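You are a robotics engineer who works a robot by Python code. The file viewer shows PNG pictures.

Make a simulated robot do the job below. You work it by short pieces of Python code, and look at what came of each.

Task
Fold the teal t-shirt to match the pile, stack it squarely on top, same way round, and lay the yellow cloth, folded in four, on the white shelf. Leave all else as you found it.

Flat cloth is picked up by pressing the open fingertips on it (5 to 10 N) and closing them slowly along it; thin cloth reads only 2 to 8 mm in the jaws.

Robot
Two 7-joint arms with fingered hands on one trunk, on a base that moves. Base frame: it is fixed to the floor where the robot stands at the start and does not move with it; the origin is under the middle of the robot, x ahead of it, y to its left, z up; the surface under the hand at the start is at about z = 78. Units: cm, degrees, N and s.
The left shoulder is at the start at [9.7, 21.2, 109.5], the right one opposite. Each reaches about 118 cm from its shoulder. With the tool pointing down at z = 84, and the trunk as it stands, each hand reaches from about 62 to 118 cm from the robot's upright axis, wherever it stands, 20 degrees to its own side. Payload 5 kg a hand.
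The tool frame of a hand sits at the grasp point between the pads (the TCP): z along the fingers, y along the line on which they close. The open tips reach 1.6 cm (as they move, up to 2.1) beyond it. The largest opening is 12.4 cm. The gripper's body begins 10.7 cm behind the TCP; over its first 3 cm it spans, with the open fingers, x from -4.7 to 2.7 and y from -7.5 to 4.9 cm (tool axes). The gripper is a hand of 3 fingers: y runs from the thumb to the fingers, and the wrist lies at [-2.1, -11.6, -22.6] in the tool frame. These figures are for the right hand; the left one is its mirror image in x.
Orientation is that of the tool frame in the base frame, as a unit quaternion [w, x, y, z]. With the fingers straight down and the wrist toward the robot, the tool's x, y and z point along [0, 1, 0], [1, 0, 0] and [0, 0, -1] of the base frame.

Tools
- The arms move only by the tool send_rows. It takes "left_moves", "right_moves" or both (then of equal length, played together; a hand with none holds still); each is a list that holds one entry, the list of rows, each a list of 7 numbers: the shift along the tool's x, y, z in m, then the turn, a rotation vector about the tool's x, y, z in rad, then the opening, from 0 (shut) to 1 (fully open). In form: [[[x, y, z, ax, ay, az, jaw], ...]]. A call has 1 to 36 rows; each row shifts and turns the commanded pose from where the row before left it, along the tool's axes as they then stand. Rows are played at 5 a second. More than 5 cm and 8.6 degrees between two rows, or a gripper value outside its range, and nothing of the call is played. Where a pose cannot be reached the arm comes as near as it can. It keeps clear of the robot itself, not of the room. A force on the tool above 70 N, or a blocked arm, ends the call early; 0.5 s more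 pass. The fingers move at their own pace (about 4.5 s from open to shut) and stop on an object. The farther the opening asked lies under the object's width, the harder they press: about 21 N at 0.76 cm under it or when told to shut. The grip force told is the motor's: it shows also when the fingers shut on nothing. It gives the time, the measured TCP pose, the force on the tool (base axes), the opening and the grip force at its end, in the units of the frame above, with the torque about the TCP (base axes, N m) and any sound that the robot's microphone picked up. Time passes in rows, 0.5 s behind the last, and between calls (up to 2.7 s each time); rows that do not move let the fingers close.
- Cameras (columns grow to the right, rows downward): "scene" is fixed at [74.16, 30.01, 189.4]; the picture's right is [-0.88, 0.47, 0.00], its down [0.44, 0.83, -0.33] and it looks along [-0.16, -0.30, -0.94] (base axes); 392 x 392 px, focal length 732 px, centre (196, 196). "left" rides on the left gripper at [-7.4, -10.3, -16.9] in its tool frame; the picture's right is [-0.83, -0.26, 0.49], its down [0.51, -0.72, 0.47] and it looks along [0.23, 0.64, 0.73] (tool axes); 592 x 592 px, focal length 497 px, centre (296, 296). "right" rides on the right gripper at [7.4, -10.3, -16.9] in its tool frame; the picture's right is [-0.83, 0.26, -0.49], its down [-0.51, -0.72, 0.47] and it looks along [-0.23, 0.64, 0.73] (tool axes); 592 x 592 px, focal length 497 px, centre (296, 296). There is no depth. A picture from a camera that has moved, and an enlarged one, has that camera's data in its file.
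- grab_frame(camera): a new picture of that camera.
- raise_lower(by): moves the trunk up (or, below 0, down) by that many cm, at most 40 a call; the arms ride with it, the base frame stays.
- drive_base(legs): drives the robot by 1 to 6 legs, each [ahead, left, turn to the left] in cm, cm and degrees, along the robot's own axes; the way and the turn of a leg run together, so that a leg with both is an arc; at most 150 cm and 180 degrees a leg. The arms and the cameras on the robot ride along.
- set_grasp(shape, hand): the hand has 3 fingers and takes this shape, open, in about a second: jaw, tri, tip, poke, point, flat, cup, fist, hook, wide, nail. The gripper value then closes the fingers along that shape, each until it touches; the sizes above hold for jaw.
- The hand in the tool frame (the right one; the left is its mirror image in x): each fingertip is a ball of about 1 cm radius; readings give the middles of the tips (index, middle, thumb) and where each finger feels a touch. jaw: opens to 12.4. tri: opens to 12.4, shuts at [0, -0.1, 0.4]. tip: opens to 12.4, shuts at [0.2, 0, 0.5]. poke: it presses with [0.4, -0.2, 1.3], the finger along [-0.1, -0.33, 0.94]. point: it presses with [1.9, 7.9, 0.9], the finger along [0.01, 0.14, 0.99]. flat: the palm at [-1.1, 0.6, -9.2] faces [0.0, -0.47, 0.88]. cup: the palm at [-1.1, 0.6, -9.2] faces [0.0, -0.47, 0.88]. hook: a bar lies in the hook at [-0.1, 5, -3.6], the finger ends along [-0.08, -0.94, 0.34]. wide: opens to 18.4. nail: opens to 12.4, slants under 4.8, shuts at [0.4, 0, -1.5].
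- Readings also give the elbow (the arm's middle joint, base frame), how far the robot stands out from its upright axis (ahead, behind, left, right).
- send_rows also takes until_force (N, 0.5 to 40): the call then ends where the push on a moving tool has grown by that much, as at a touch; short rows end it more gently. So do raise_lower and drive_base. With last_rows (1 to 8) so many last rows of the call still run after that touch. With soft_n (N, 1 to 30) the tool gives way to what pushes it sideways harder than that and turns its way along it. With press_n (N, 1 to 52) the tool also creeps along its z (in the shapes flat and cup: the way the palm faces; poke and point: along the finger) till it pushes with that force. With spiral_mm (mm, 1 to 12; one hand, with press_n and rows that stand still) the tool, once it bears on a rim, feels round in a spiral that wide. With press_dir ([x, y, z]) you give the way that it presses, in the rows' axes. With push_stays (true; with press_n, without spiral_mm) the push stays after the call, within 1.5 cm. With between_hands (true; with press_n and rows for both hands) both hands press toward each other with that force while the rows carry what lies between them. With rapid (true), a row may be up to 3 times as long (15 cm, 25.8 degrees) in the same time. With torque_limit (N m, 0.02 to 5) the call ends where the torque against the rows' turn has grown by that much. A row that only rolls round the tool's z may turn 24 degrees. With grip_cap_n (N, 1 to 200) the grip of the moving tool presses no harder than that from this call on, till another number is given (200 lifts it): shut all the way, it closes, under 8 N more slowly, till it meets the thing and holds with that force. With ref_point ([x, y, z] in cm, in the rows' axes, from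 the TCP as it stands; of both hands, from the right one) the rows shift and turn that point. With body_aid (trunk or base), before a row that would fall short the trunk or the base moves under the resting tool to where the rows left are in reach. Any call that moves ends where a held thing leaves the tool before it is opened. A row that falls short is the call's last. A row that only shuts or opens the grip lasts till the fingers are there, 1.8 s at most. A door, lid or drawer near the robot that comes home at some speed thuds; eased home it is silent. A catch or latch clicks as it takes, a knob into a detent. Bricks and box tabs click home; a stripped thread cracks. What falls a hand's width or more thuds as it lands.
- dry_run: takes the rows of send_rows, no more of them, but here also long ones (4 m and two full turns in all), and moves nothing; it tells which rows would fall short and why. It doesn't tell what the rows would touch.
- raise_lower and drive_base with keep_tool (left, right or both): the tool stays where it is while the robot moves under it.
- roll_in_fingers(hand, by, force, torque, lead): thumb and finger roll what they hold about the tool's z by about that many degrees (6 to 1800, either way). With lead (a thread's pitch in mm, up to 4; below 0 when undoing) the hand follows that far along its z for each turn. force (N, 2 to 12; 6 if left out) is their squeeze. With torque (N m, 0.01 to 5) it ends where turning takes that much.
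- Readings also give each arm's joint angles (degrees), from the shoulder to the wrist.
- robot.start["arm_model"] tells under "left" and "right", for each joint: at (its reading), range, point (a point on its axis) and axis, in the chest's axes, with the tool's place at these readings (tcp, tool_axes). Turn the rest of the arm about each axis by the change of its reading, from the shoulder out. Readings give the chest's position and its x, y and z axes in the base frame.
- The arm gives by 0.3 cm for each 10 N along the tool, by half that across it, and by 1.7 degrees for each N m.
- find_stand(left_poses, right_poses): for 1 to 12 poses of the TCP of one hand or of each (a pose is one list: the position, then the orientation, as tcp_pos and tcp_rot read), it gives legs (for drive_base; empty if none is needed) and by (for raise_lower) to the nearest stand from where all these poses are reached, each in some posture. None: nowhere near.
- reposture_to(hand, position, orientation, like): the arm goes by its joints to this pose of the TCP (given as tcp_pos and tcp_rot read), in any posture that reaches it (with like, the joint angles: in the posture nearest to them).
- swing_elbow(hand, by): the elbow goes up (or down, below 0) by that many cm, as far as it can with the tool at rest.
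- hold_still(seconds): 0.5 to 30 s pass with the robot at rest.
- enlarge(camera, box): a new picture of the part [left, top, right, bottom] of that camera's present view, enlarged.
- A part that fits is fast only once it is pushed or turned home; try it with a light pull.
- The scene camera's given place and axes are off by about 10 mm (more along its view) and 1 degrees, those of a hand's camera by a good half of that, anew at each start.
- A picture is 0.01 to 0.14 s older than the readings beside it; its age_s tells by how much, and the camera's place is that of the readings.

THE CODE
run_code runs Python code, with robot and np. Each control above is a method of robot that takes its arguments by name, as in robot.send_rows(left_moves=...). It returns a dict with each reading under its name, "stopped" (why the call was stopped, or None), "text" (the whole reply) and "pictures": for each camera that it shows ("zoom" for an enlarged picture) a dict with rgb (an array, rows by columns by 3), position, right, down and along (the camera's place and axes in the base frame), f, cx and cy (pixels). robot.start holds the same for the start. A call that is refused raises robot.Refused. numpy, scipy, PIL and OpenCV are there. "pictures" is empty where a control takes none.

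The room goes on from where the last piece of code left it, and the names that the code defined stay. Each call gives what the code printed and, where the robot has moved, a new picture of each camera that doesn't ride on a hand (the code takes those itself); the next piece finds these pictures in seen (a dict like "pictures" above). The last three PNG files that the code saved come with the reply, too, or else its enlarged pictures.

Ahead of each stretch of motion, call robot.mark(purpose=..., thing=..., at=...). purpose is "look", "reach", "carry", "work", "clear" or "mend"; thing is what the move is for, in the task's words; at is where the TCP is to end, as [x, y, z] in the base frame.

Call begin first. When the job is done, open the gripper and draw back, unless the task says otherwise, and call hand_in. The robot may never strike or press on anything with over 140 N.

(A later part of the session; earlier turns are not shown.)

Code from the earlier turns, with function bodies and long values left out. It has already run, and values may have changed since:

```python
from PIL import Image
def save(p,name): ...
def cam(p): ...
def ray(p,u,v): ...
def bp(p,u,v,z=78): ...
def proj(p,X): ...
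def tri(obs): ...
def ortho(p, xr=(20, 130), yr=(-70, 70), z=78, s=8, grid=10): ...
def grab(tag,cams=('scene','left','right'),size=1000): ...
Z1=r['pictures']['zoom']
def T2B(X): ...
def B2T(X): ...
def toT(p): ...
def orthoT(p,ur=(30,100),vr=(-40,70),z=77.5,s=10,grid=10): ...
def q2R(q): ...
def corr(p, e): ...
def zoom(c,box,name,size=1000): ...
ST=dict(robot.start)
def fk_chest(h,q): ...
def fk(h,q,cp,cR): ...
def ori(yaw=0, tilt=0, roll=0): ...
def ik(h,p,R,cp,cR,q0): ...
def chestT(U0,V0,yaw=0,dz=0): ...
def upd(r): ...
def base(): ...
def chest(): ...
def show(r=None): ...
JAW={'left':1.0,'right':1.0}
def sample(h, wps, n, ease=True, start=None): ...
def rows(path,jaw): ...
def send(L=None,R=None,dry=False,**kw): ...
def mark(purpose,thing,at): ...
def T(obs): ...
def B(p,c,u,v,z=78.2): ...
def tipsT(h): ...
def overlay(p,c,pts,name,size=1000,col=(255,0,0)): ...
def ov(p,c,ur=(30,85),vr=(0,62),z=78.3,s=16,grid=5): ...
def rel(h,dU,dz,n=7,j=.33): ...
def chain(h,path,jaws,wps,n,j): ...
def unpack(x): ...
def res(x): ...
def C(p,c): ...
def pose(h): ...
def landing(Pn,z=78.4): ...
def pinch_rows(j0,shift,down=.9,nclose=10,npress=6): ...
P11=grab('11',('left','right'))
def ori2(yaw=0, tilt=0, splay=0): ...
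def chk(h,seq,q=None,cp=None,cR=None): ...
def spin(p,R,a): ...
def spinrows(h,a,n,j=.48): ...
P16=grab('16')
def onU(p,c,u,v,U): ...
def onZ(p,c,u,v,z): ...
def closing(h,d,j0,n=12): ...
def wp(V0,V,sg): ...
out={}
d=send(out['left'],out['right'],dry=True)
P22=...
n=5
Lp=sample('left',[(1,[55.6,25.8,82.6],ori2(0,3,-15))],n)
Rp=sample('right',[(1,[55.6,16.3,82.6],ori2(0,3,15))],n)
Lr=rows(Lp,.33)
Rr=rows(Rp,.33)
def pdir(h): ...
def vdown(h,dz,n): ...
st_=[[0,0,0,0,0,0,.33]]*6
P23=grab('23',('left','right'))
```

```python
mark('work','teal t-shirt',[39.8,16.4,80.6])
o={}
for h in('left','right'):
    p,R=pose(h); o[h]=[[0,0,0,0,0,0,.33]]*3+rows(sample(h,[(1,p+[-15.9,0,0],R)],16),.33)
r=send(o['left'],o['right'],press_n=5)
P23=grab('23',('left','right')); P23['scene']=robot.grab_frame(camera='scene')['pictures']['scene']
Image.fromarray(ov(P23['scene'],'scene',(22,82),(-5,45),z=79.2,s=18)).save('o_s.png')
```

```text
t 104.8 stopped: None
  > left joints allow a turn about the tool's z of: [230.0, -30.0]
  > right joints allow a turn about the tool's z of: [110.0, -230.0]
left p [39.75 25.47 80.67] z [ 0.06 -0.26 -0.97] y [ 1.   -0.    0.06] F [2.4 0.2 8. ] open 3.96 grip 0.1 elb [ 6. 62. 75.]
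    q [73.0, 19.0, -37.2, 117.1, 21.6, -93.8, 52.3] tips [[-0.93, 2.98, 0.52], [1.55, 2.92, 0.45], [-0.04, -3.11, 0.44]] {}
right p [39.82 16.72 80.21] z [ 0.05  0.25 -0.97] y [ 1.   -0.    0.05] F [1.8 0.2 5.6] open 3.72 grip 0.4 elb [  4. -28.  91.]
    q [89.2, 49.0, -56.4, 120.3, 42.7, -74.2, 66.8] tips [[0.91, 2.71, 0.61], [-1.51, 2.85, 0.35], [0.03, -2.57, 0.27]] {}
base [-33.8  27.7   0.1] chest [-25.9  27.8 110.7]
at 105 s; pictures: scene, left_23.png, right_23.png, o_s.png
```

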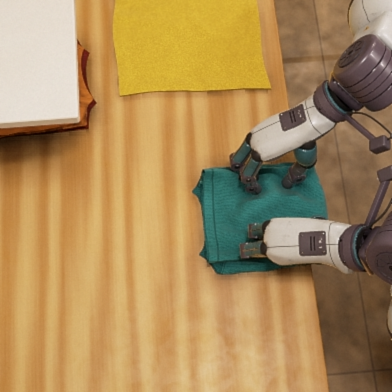

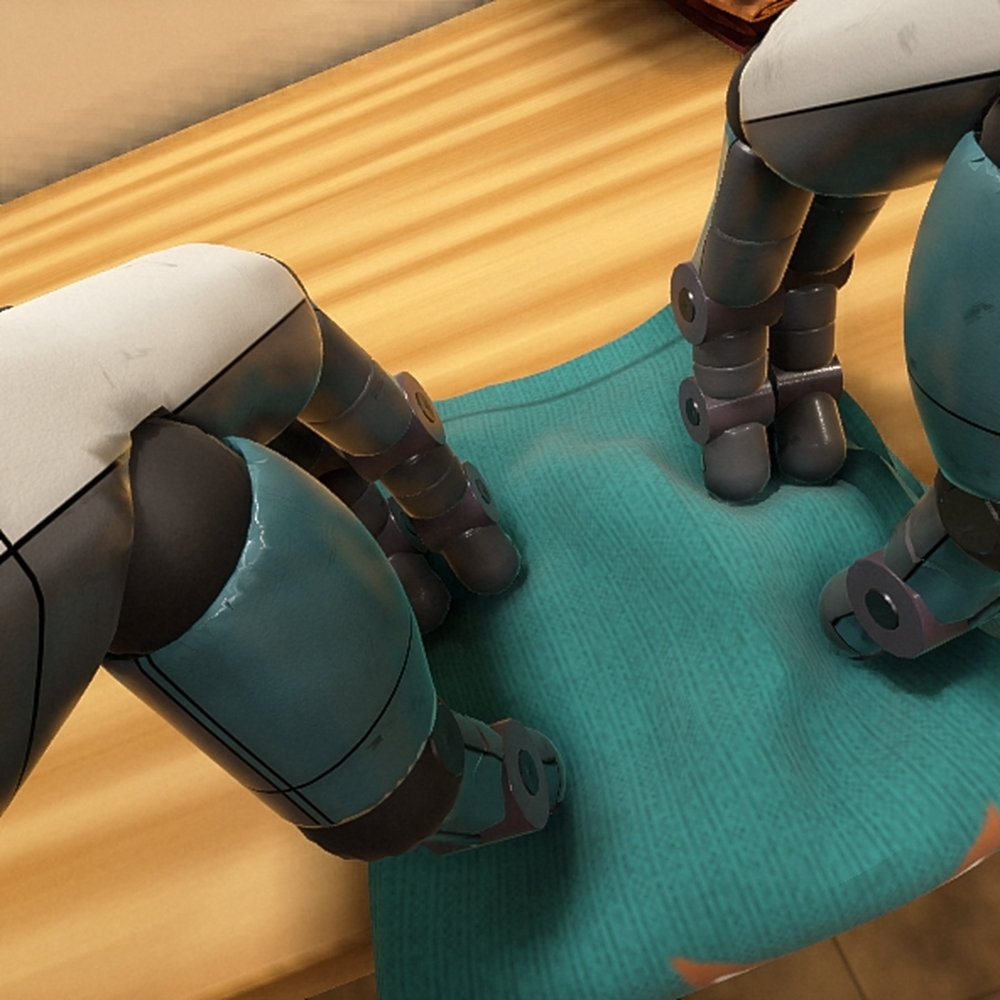

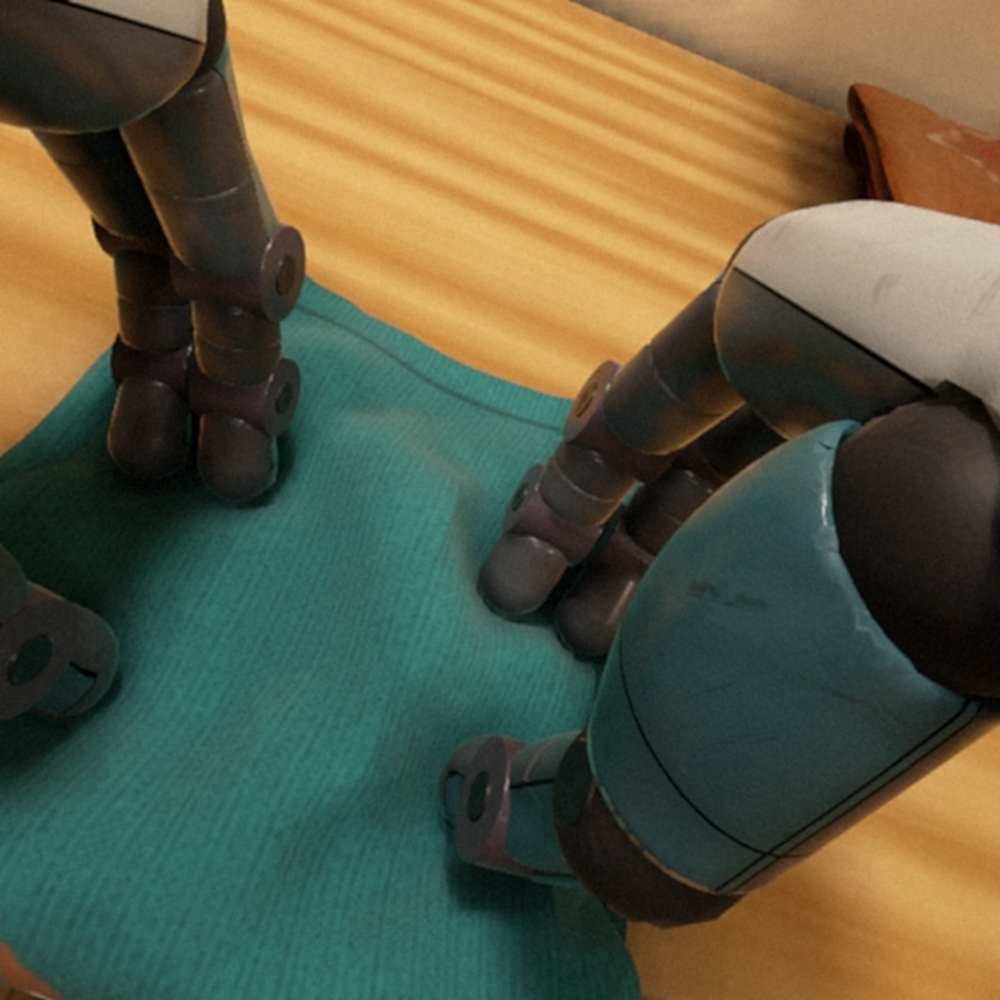

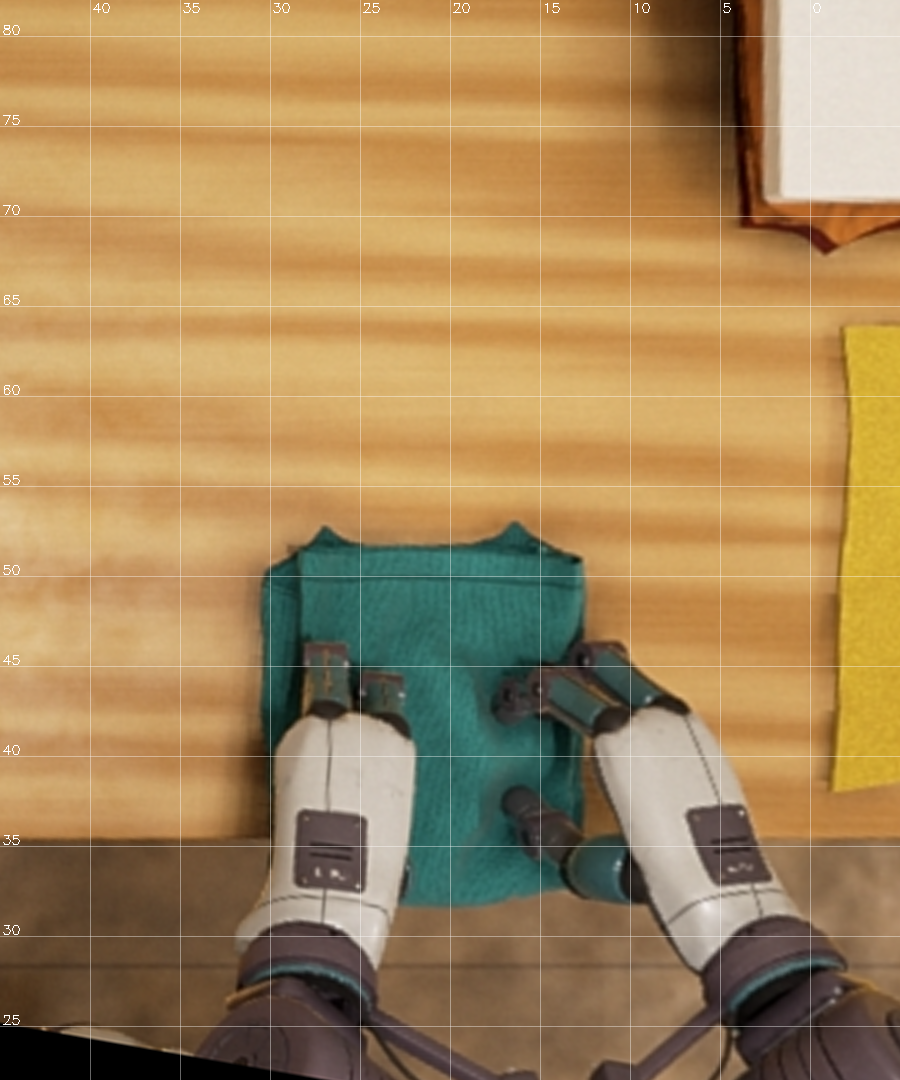

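```python
mark('reach','teal t-shirt',[28,16.2,78.8])
n=20
o={}
for h,sg,V in(('left',-1,26.8),('right',1,16.2)):
    p,R=pose(h)
    o[h]=rows(sample(h,[(.2,p+[-.3,-.3*sg,4.5],ori2(0,8,15*sg)),(.6,[31,V,85.5],ori2(0,42,15*sg)),(.82,[27.5,V,82],ori2(0,64,15*sg)),(1,[28,V,78.9],ori2(0,75,15*sg))],n),[.33]*3+[.55]*(n-3))
d=send(o['left'],o['right'],dry=True)
if 'every row is in reach' in d['text']:
    r=send(o['left'],o['right']); P24=grab('24',('left','right')); P24['scene']=robot.grab_frame(camera='scene')['pictures']['scene']
    Image.fromarray(ov(P24['scene'],'scene',(22,62),(0,42),z=79.2,s=22)).save('o_s.png')
```

```text
DRY: every row is in reach
left fingertips at the last pose, as now bent (base frame): [[36.7, 12.9, 81.2], [38.2, 14.9, 81.0], [35.7, 14.3, 75.2]]
right fingertips at the last pose, as now bent (base frame): [[33.1, 4.8, 81.8], [32.7, 2.3, 81.7], [31.5, 4.4, 76.6]]
t 109.2 stopped: None
  > left joints allow a turn about the tool's z of: [270.0, -70.0]
  > right joints allow a turn about the tool's z of: [200.0, -80.0]
left p [28.01 26.72 78.64] z [ 0.93 -0.26 -0.26] y [ 0.26 -0.    0.96] F [-0.7  0.5  0. ] open 6.54 grip 0.0 elb [-20.  71.  67.]
    q [37.8, 30.8, -49.0, 125.5, -87.9, -43.8, 100.0] tips [[-0.87, 4.32, 0.49], [1.56, 4.46, 0.5], [-0.04, -4.48, 0.39]] {}
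right p [28.01 16.23 78.6 ] z [ 0.93  0.26 -0.25] y [0.26 0.   0.96] F [-0.4  0.4 -0.1] open 6.63 grip 0.1 elb [-16. -31.  80.]
    q [47.6, 54.5, -58.9, 129.4, -84.4, -57.2, 116.2] tips [[0.87, 4.27, 0.48], [-1.56, 4.38, 0.56], [0.08, -4.51, 0.51]] {}
base [-33.8  27.7   0.1] chest [-25.8  27.8 110.6]
at 109 s; pictures: scene, left_24.png, right_24.png, o_s.png
```

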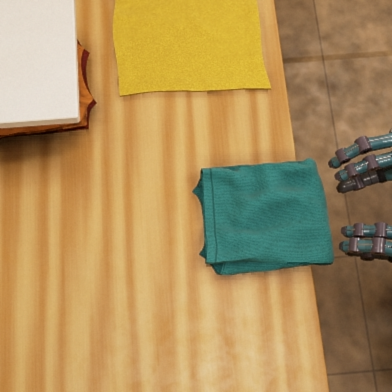

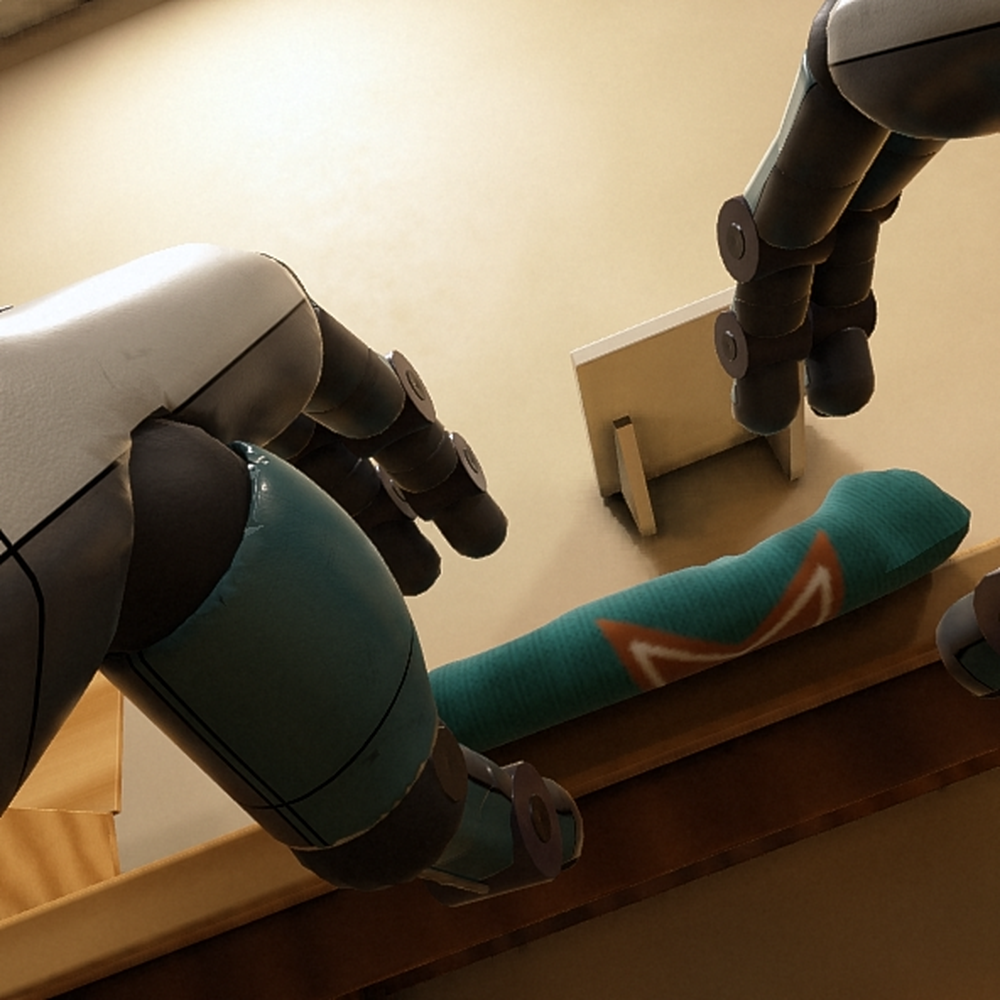

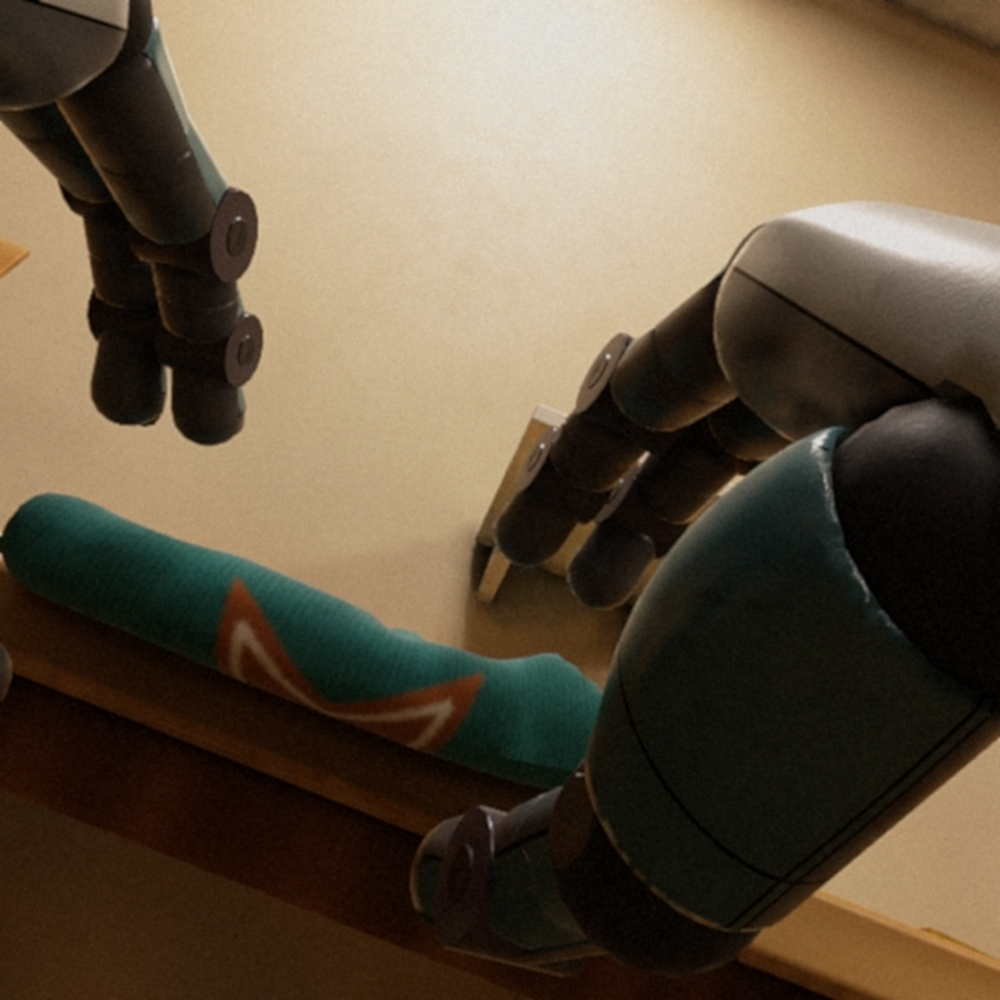

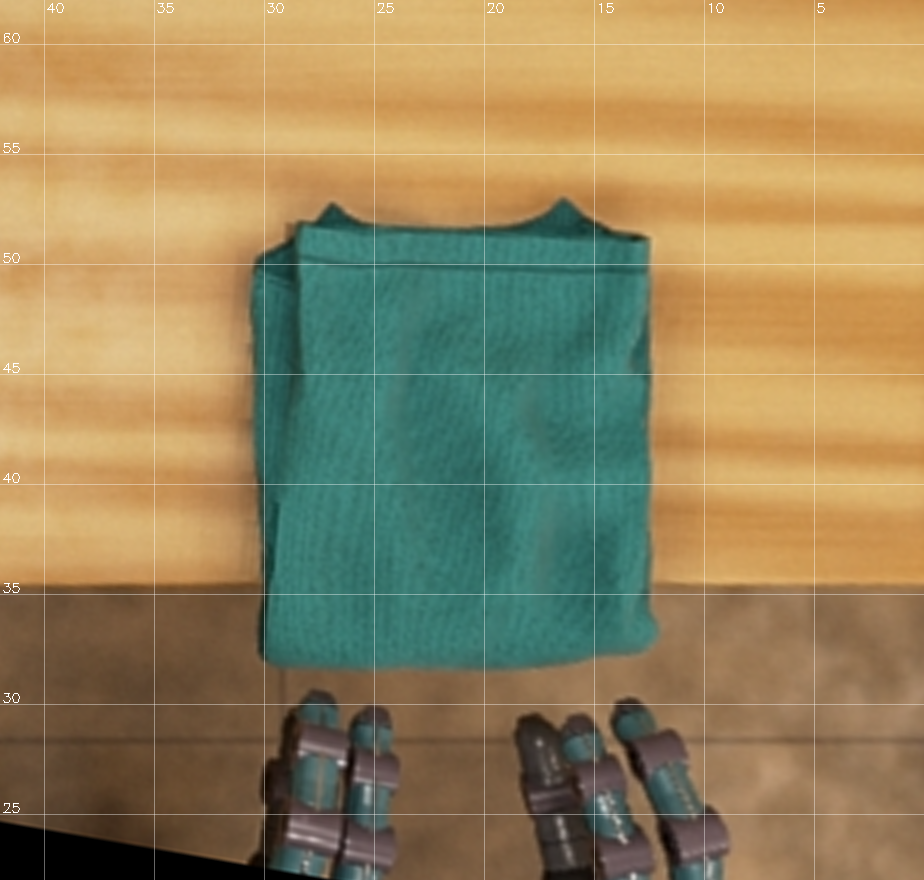

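```python
mark('reach','teal t-shirt',[34.7,16.4,79.4])
n=7
Lp=sample('left',[(1,[34.4,26.7,79.4],ori2(0,75,-15))],n)
Rp=sample('right',[(1,[34.7,16.4,79.4],ori2(0,75,15))],n)
r=send(rows(Lp,.55),rows(Rp,.55))
if not r['stopped'] and max(np.abs(ST['left_contact_force']).max(),np.abs(ST['right_contact_force']).max())<3:
    mark('work','teal t-shirt',[34.2,16.4,79.5])
    r=send(closing('left',[-.55,0,.15],.55),closing('right',[-.6,0,.15],.55))
P25=grab('25',('left','right')); Zs=zoom('scene',[260,150,380,270],'z1.png')
```

```text
t 111.1 stopped: None
  > left joints allow a turn about the tool's z of: [280.0, -70.0]
  > right joints allow a turn about the tool's z of: [200.0, -270.0]
left p [34.34 26.62 79.45] z [ 0.93 -0.26 -0.25] y [0.26 0.01 0.97] F [-1.   0.6  0.1] open 6.54 grip 0.0 elb [-16.  69.  67.]
    q [43.3, 28.3, -46.5, 120.0, -84.4, -40.6, 101.2] tips [[-0.87, 4.32, 0.49], [1.56, 4.46, 0.5], [-0.04, -4.48, 0.39]] {}
right p [34.64 16.32 79.43] z [ 0.93  0.26 -0.25] y [0.25 0.   0.97] F [-0.5  0.4 -0.1] open 6.63 grip 0.0 elb [-13. -29.  79.]
    q [53.3, 51.3, -57.1, 123.5, -80.6, -52.8, 117.1] tips [[0.87, 4.27, 0.48], [-1.56, 4.38, 0.56], [0.08, -4.51, 0.51]] {}
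base [-33.8  27.7   0.1] chest [-25.8  27.8 110.7]
t 115.6 stopped: None
  > left joints allow a turn about the tool's z of: [280.0, -70.0]
  > right joints allow a turn about the tool's z of: [200.0, -270.0]
left p [33.78 26.71 79.61] z [ 0.93 -0.26 -0.25] y [0.26 0.01 0.97] F [-0.9  0.1  0.6] open 1.38 grip 8.9 elb [-16.  70.  67.]
    q [43.3, 28.9, -47.2, 120.8, -84.1, -41.4, 100.9] tips [[-0.9, 1.38, 0.39], [1.58, 1.7, 0.4], [-0.08, -1.06, 0.25]] {'left_touch': [None, None, [0.5, -1.24, 1.46]]}
right p [34.03 16.26 79.56] z [ 0.93  0.26 -0.24] y [0.25 0.   0.97] F [-0.4  0.4  0.1] open 1.35 grip 9.2 elb [-13. -29.  80.]
    q [52.8, 51.7, -57.0, 124.3, -80.6, -53.0, 116.9] tips [[0.76, 1.42, 0.42], [-1.62, 1.7, 0.42], [0.09, -1.09, 0.17]] {}
base [-33.8  27.7   0.1] chest [-25.8  27.8 110.7]
at 116 s; pictures: scene, left_25.png, right_25.png, z1.png
```

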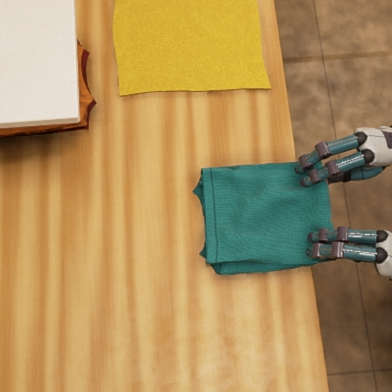

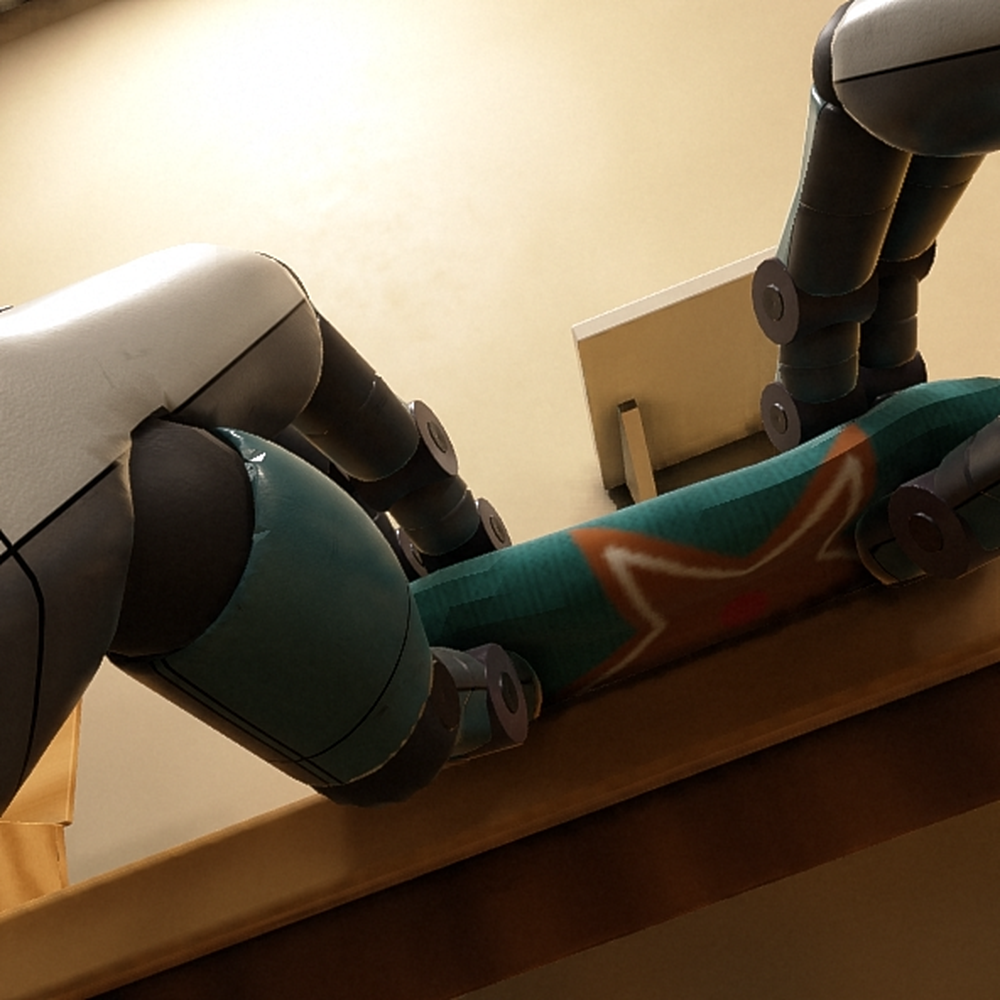

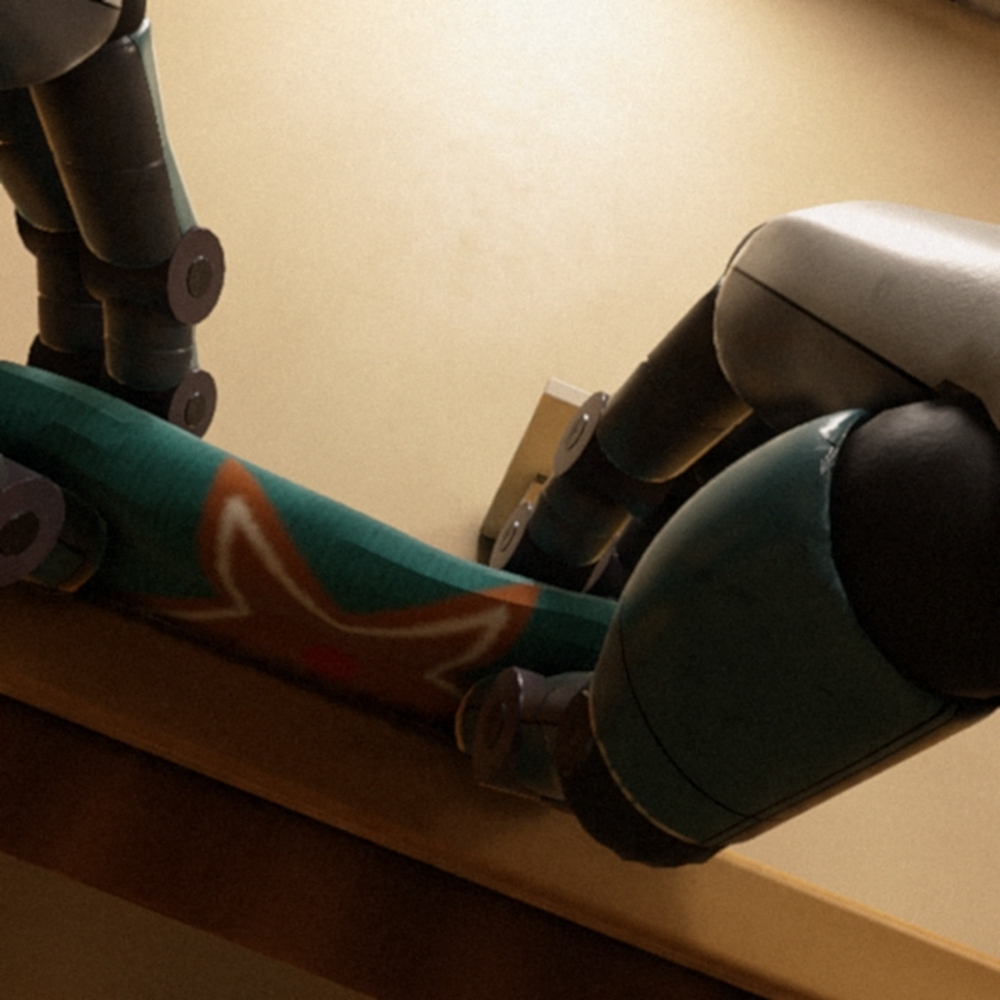

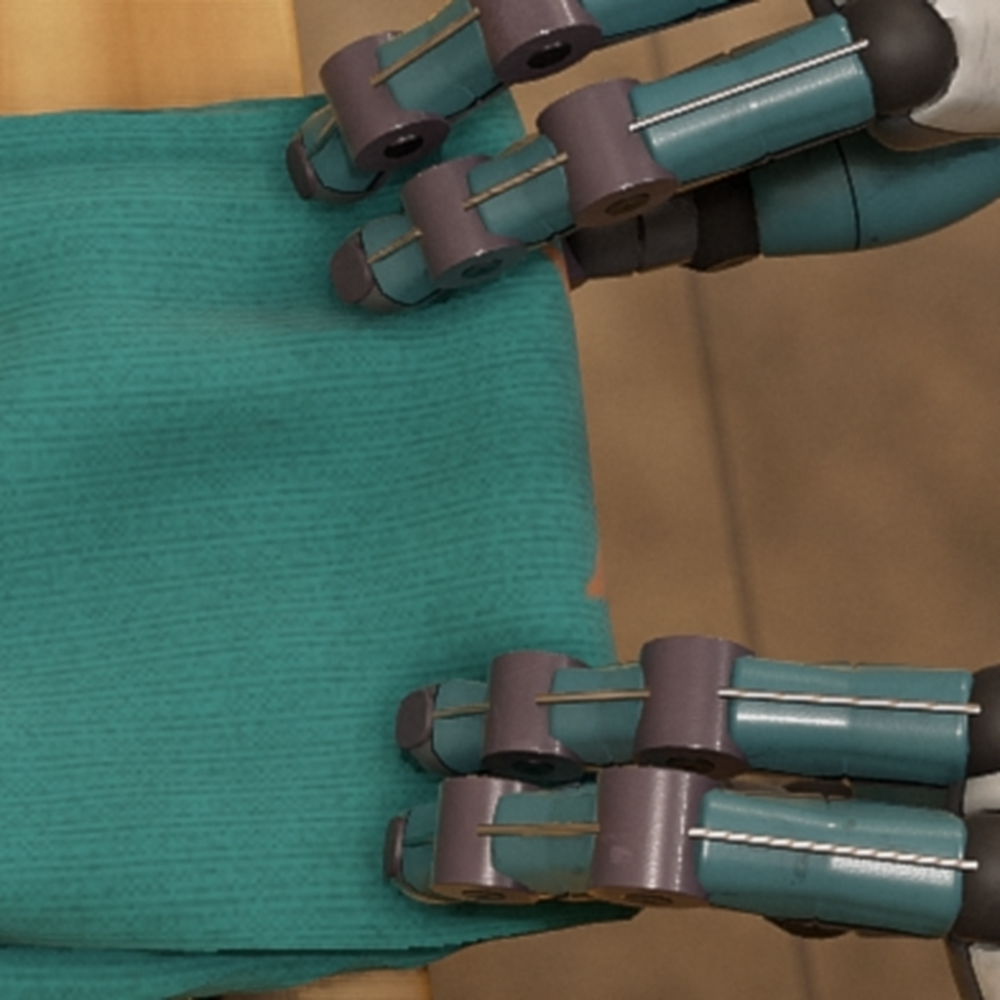

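```python
mark('carry','teal t-shirt',[42,20,102.5])
def pair(c,yaw,tilt,half=5.25):
    d=np.array([-np.sin(np.radians(yaw)),np.cos(np.radians(yaw)),0])*half
    return {'left':(np.array(c)+d,ori2(yaw,tilt,-15)),'right':(np.array(c)-d,ori2(yaw,tilt,15))}
def pairrows(wps,n,j=0,**kw):
    o={}
    for h in('left','right'):
        o[h]=rows(sample(h,[(t,*pair(c,y,tl,**kw)[h]) for t,c,y,tl in wps],n),j)
    return o['left'],o['right']
Lr,Rr=pairrows([(.33,[34.3,21.5,87],0,68),(.68,[37.5,22.3,96],1,58),(1,[42,24.5,102.5],4,52)],18)
d=send(Lr,Rr,dry=True)
if 'every row is in reach' in d['text']:
    r=send(Lr,Rr); P26=grab('26',('left','right'))
    Zs=zoom('scene',[20,30,130,140],'z1.png')
    a=C(Zs,'scene'); b=C(Z1,'right'); l16=C(P16['left'],'left'); l22=C(P22['left'],'left')
    for nm,(s_,l_) in {'oL':((669,624),(481,155)),'oR':((581,168),(492,11)),'rL':((697,662),(515,191)),'rR':((634,211),(530,43)),'rCorner':((626,899),(469,303)),'oCorner':((606,864),(437,270))}.items():
        X_,e_=tri([(a,s_[0]*.392,s_[1]*.392),(l16,l_[0]*.592,l_[1]*.592)]); print(nm,X_.round(1),np.round(e_,2))
    print('FL',T([(P22['left'],'left',700,45),(P23['right'],'right',853,85),(P11['right'],'right',812,128)]))
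    for z in(81.2,81.8): print(z,'FR',B(P16['left'],'left',158,148,z),'NL',B(P16['left'],'left',405,250,z),'star',B(P16['left'],'left',163,235,z))
```

```text
DRY: every row is in reach
left fingertips at the last pose, as now bent (base frame): [[50.6, 10.5, 103.1], [52.0, 12.6, 103.0], [49.4, 11.8, 101.1]]
right fingertips at the last pose, as now bent (base frame): [[47.7, 2.0, 104.1], [47.6, -0.4, 103.9], [46.0, 1.8, 102.1]]
t 119.7 stopped: None
  > left joints allow a turn about the tool's z of: [300.0, -80.0]
  > right joints allow a turn about the tool's z of: [70.0, -60.0]
left p [ 41.7   29.65 102.42] z [ 0.78 -0.21 -0.6 ] y [0.62 0.04 0.79] F [-0.5  0.1 -0.3] open 0.87 grip 9.4 elb [ 6. 68. 78.]
    q [75.7, 26.6, -39.5, 132.6, -10.0, -73.8, 55.1] tips [[-0.91, 1.29, 0.59], [1.57, 1.54, 0.4], [-0.12, -1.01, 0.32]] {}
right p [ 42.42  19.15 102.49] z [ 0.74  0.31 -0.59] y [0.62 0.04 0.79] F [-0.1  0.9 -0.5] open 0.84 grip 10.1 elb [  3. -29.  92.]
    q [89.7, 51.4, -52.2, 132.9, 2.0, -58.7, 75.6] tips [[0.78, 1.24, 0.51], [-1.65, 1.42, 0.42], [0.1, -1.2, 0.28]] {}
base [-33.8  27.7   0.1] chest [-25.8  27.8 110.6]
oL [68.2 -0.4 81.4] [0.17 0.17]
oR [ 69.6 -10.2  81.2] [0.23 0.23]
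rL [68.  -0.7 79.3] [0.18 0.18]
rR [ 68.9 -10.4  79.1] [0.23 0.23]
rCorner [69.5  3.8 78.6] [0.22 0.22]
oCorner [69.6  4.  80.7] [0.19 0.19]
FL (array([88.1,  6.3, 81.8]), array([0.08, 0.09, 0.11]))
81.2 FR [ 92.1 -11.6  81.2] NL [70.9  3.3 81.2] star [87.4 -3.3 81.2]
81.8 FR [ 90.7 -10.3  81.8] NL [70.3  4.1 81.8] star [86.2 -2.3 81.8]
at 121 s; pictures: scene, left_26.png, right_26.png, z1.png
```

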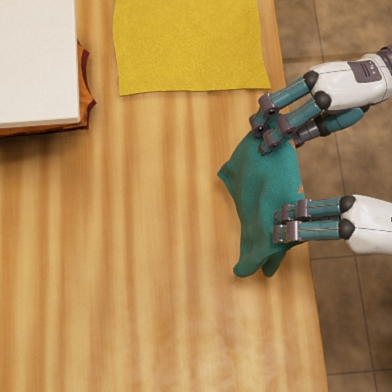

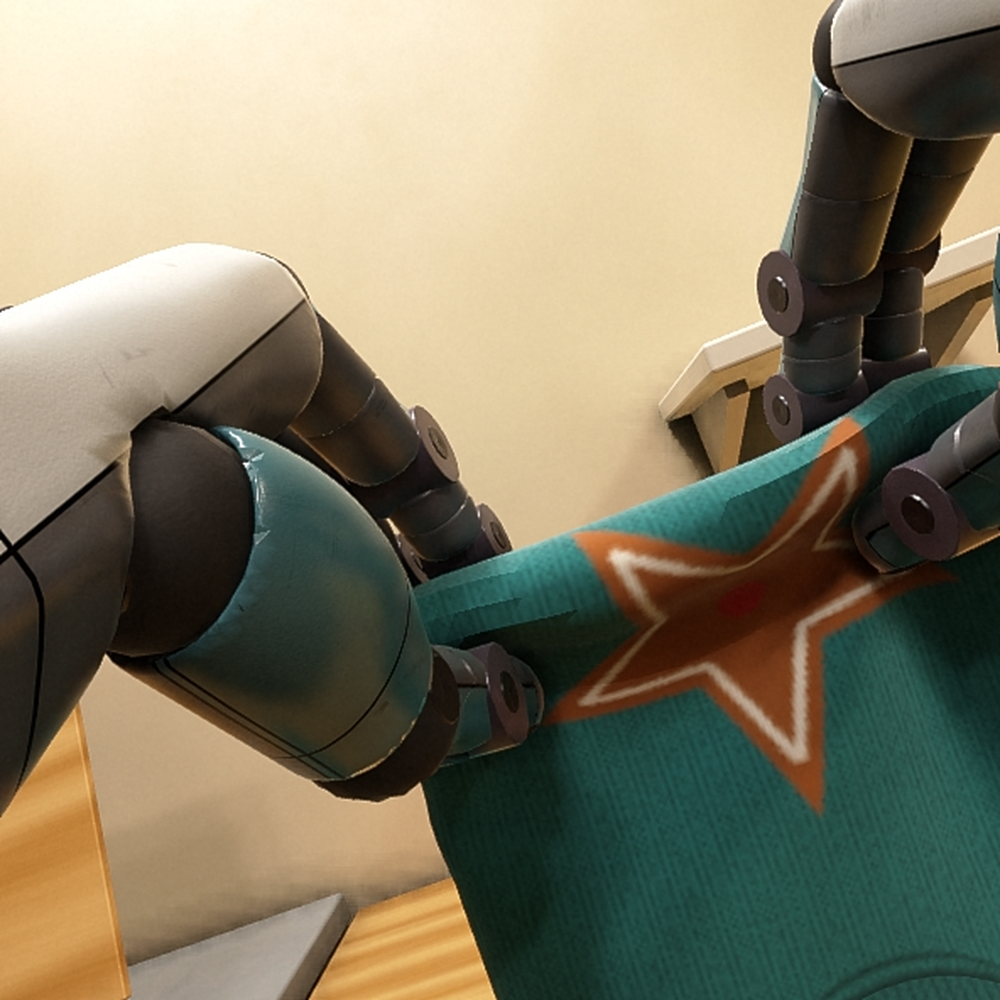

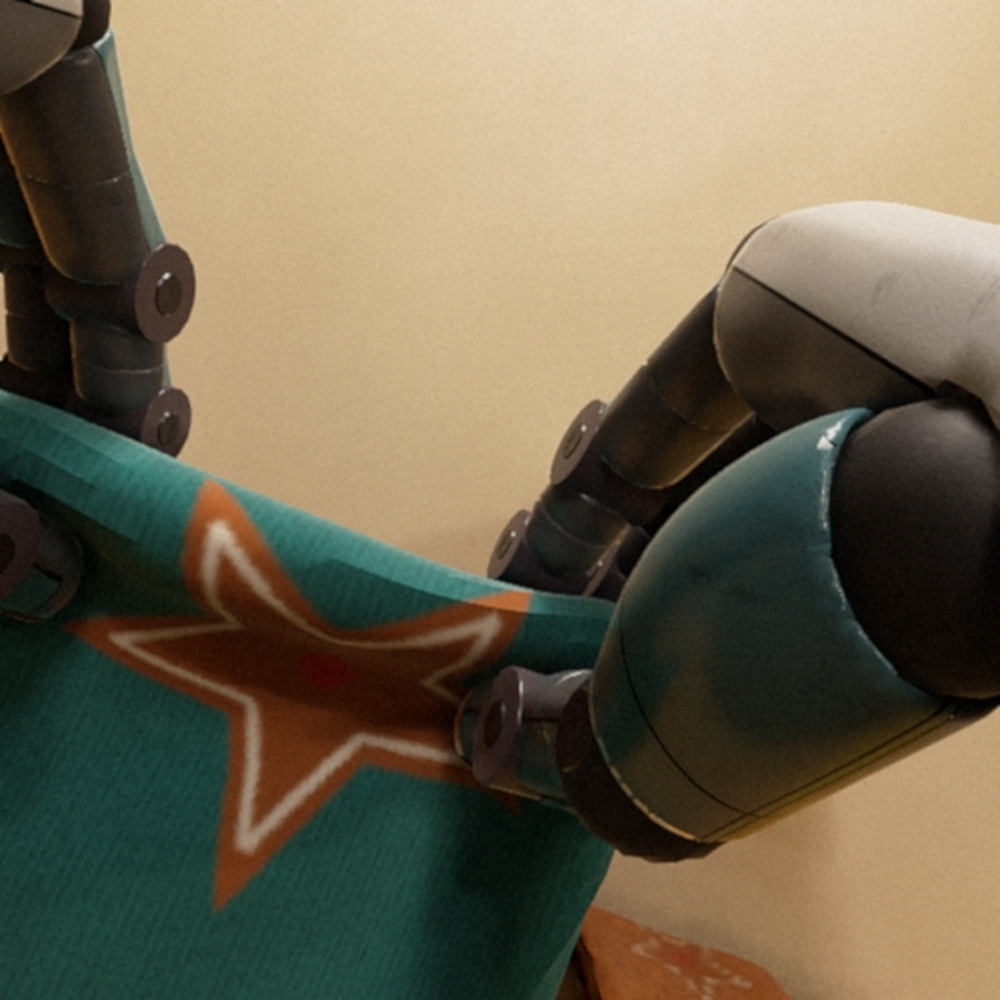

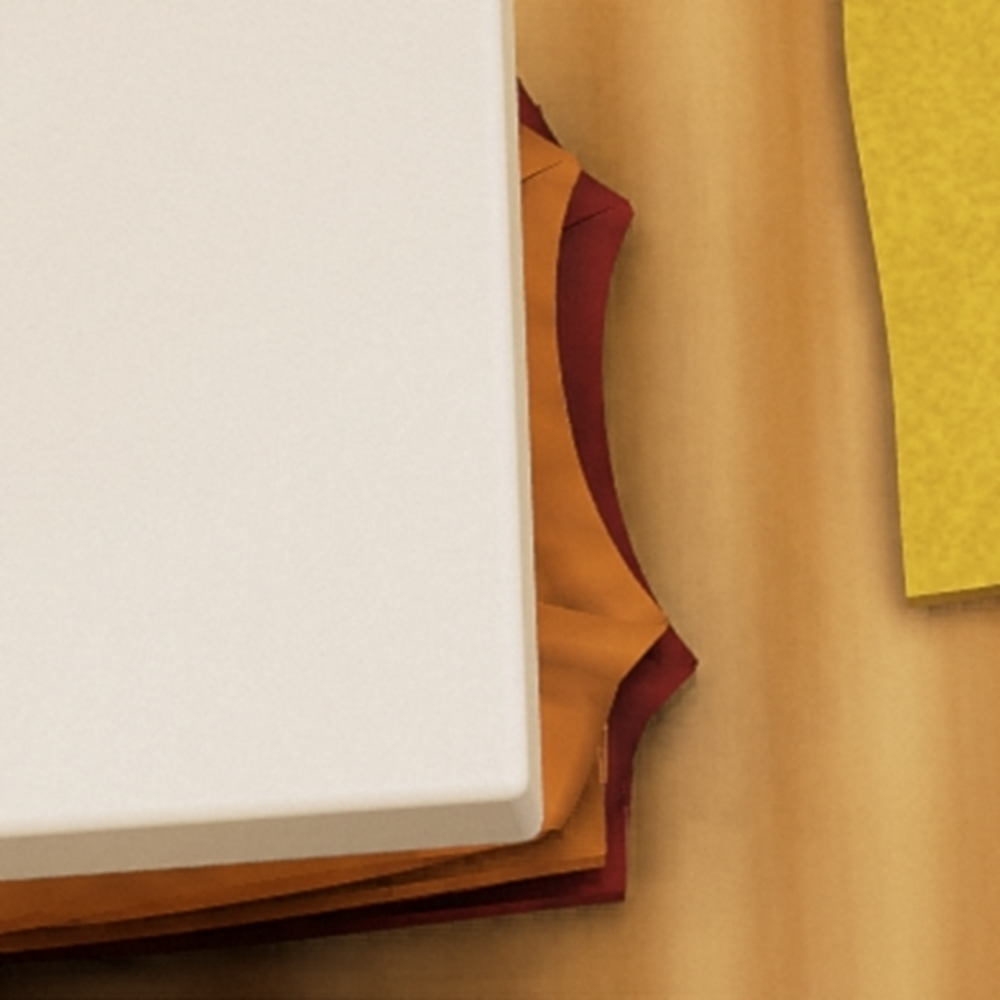

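```python
YAW=8.0; ax=np.array([np.cos(np.radians(YAW)),np.sin(np.radians(YAW)),0]); N0=np.array([68.9,-5.3,0])
def onax(s,z): return N0+ax*s+[0,0,z]
drape=[(-6,101,40),(-2.5,98.3,38),(3,93.8,36),(9,89.5,31),(14,86.5,25),(17.5,85.2,20)]
cp,cR=chestT(-18,-6)
for h in('left','right'): chk(h,[pair(onax(s,z),YAW,t)[h] for s,z,t in drape],None,cp,cR)
# hand outline against the shelf's lower front edge
outl=np.array([[0,4.3,-4.5],[0,4.9,-10.7],[-3,4.9,-10.7],[2,4.9,-10.7],[-1,3.5,-13.7],[-1,0,-17],[-2,-6.5,-25],[-2,-10,-28]])
for s,z,t in drape:
    p,R=pair(onax(s,z),YAW,t)['right']; W=outl@R.T+p
    d=[np.hypot(max(0,66.8-w[0]),max(0,109.4-w[2])) for w in W]; print(s,z,t,np.round(d,1))
```

```text
left [ 62.2  -0.9 101. ] [ 80.  25. -36. 126.   1. -82.  53.] 0.0 0.0 elb [25. 34. 80.] wr [ 39.   4. 110.]
left [65.7 -0.4 98.3] [ 80.  25. -36. 120.   2. -78.  53.] 0.0 0.0 elb [25. 34. 80.] wr [ 43.   4. 108.]
left [71.1  0.3 93.8] [ 80.  25. -36. 111.   3. -70.  53.] 0.0 0.0 elb [25. 33. 79.] wr [ 48.   5. 104.]
left [77.1  1.2 89.5] [ 82.  23. -36. 100.   7. -65.  51.] 0.0 0.0 elb [26. 32. 80.] wr [ 55.   6. 102.]
left [82.   1.8 86.5] [ 86.  20. -36.  89.  13. -63.  48.] 0.0 0.0 elb [28. 30. 82.] wr [ 62.   7. 101.]
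left [85.5  2.3 85.2] [ 90.  18. -36.  79.  18. -62.  44.] 0.0 0.0 elb [31. 28. 85.] wr [ 66.   8. 101.]
right [ 63.7 -11.3 101. ] [ 98.  46. -56. 122.  20. -57.  67.] 0.0 0.0 elb [ 24. -60.  95.] wr [ 42. -22. 110.]
right [ 67.2 -10.8  98.3] [ 98.  44. -57. 116.  21. -55.  66.] 0.0 0.0 elb [ 25. -58.  94.] wr [ 46. -22. 108.]
right [ 72.6 -10.1  93.8] [ 97.  40. -59. 106.  21. -49.  63.] 0.0 0.0 elb [ 27. -55.  93.] wr [ 52. -21. 104.]
right [78.5 -9.2 89.5] [100.  35. -62.  94.  27. -45.  58.] 0.0 0.0 elb [ 29. -52.  93.] wr [ 59. -20. 102.]
right [83.5 -8.6 86.5] [103.  30. -65.  81.  36. -43.  51.] 0.0 0.0 elb [ 32. -48.  94.] wr [ 65. -19. 101.]
right [87.  -8.1 85.2] [106.  25. -66.  71.  45. -43.  43.] 0.0 0.0 elb [ 34. -44.  96.] wr [ 70. -18. 101.]
-6 101 40 [ 3.4  5.6  4.7  6.2  8.1 12.7 21.9 26.3]
-2.5 98.3 38 [ 5.   1.7  1.   2.3  4.2  8.8 18.  22.3]
3 93.8 36 [ 9.6  4.4  5.   3.9  3.   3.8 12.  16.4]
9 89.5 31 [14.   8.5  9.2  8.1  7.   6.   5.5  9.3]
14 86.5 25 [17.1 11.5 12.2 11.   9.7  8.3  4.2  3.7]
17.5 85.2 20 [18.6 12.8 13.5 12.3 10.8  9.   4.2  2.7]
at 121 s; pictures: none, as the robot has not moved
```

```python
drape=[(-6,100.5,52),(-2.5,97.6,53),(3,93.3,47),(9,89.2,36),(14,86.5,28),(17.5,85.2,22)]
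for s,z,t in drape:
    p,R=pair(onax(s,z),YAW,t)['right']; W=outl@R.T+p
    d=[np.hypot(max(0,66.8-w[0]),max(0,109.4-w[2])) for w in W]; print(s,z,t,np.round(d,1))
mark('carry','teal t-shirt',[57.4,-13,102.5])
r=robot.drive_base(legs=[[15,-32.3,0]]); show(r)
P27=grab('27')
```

```text
-6 100.5 52 [ 4.7  7.8  6.8  8.5 10.5 15.  24.3 28.6]
-2.5 97.6 53 [ 5.8  4.8  4.1  5.4  7.3 11.9 21.2 25.6]
3 93.3 47 [10.   5.5  6.   5.1  4.7  7.2 15.3 19.6]
9 89.2 36 [14.2  9.   9.6  8.5  7.6  7.1  7.8 11.4]
14 86.5 28 [17.  11.5 12.2 11.   9.8  8.6  5.1  5.2]
17.5 85.2 22 [18.6 12.8 13.5 12.3 10.9  9.2  4.7  3.3]
t 124.5 stopped: None
left p [ 56.83  -2.41 102.44] z [ 0.78 -0.21 -0.6 ] y [0.62 0.04 0.79] F [-0.3  0.3 -0.5] open 0.87 grip 9.5 elb [21. 36. 78.]
    q [75.6, 26.6, -39.5, 132.7, -10.0, -73.8, 55.1] tips [[-0.91, 1.29, 0.59], [1.57, 1.54, 0.4], [-0.12, -1.01, 0.32]] {}
right p [ 57.64 -12.94 102.51] z [ 0.74  0.31 -0.59] y [0.61 0.04 0.79] F [-0.1  1.1 -0.2] open 0.84 grip 9.3 elb [ 18. -61.  92.]
    q [89.6, 51.4, -52.2, 132.8, 1.9, -58.7, 75.6] tips [[0.78, 1.24, 0.51], [-1.65, 1.42, 0.42], [0.1, -1.2, 0.28]] {}
base [-18.8  -5.1   0.1] chest [-10.7  -4.5 110.6]
at 125 s; pictures: scene, scene_27.png, left_27.png, right_27.png
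```

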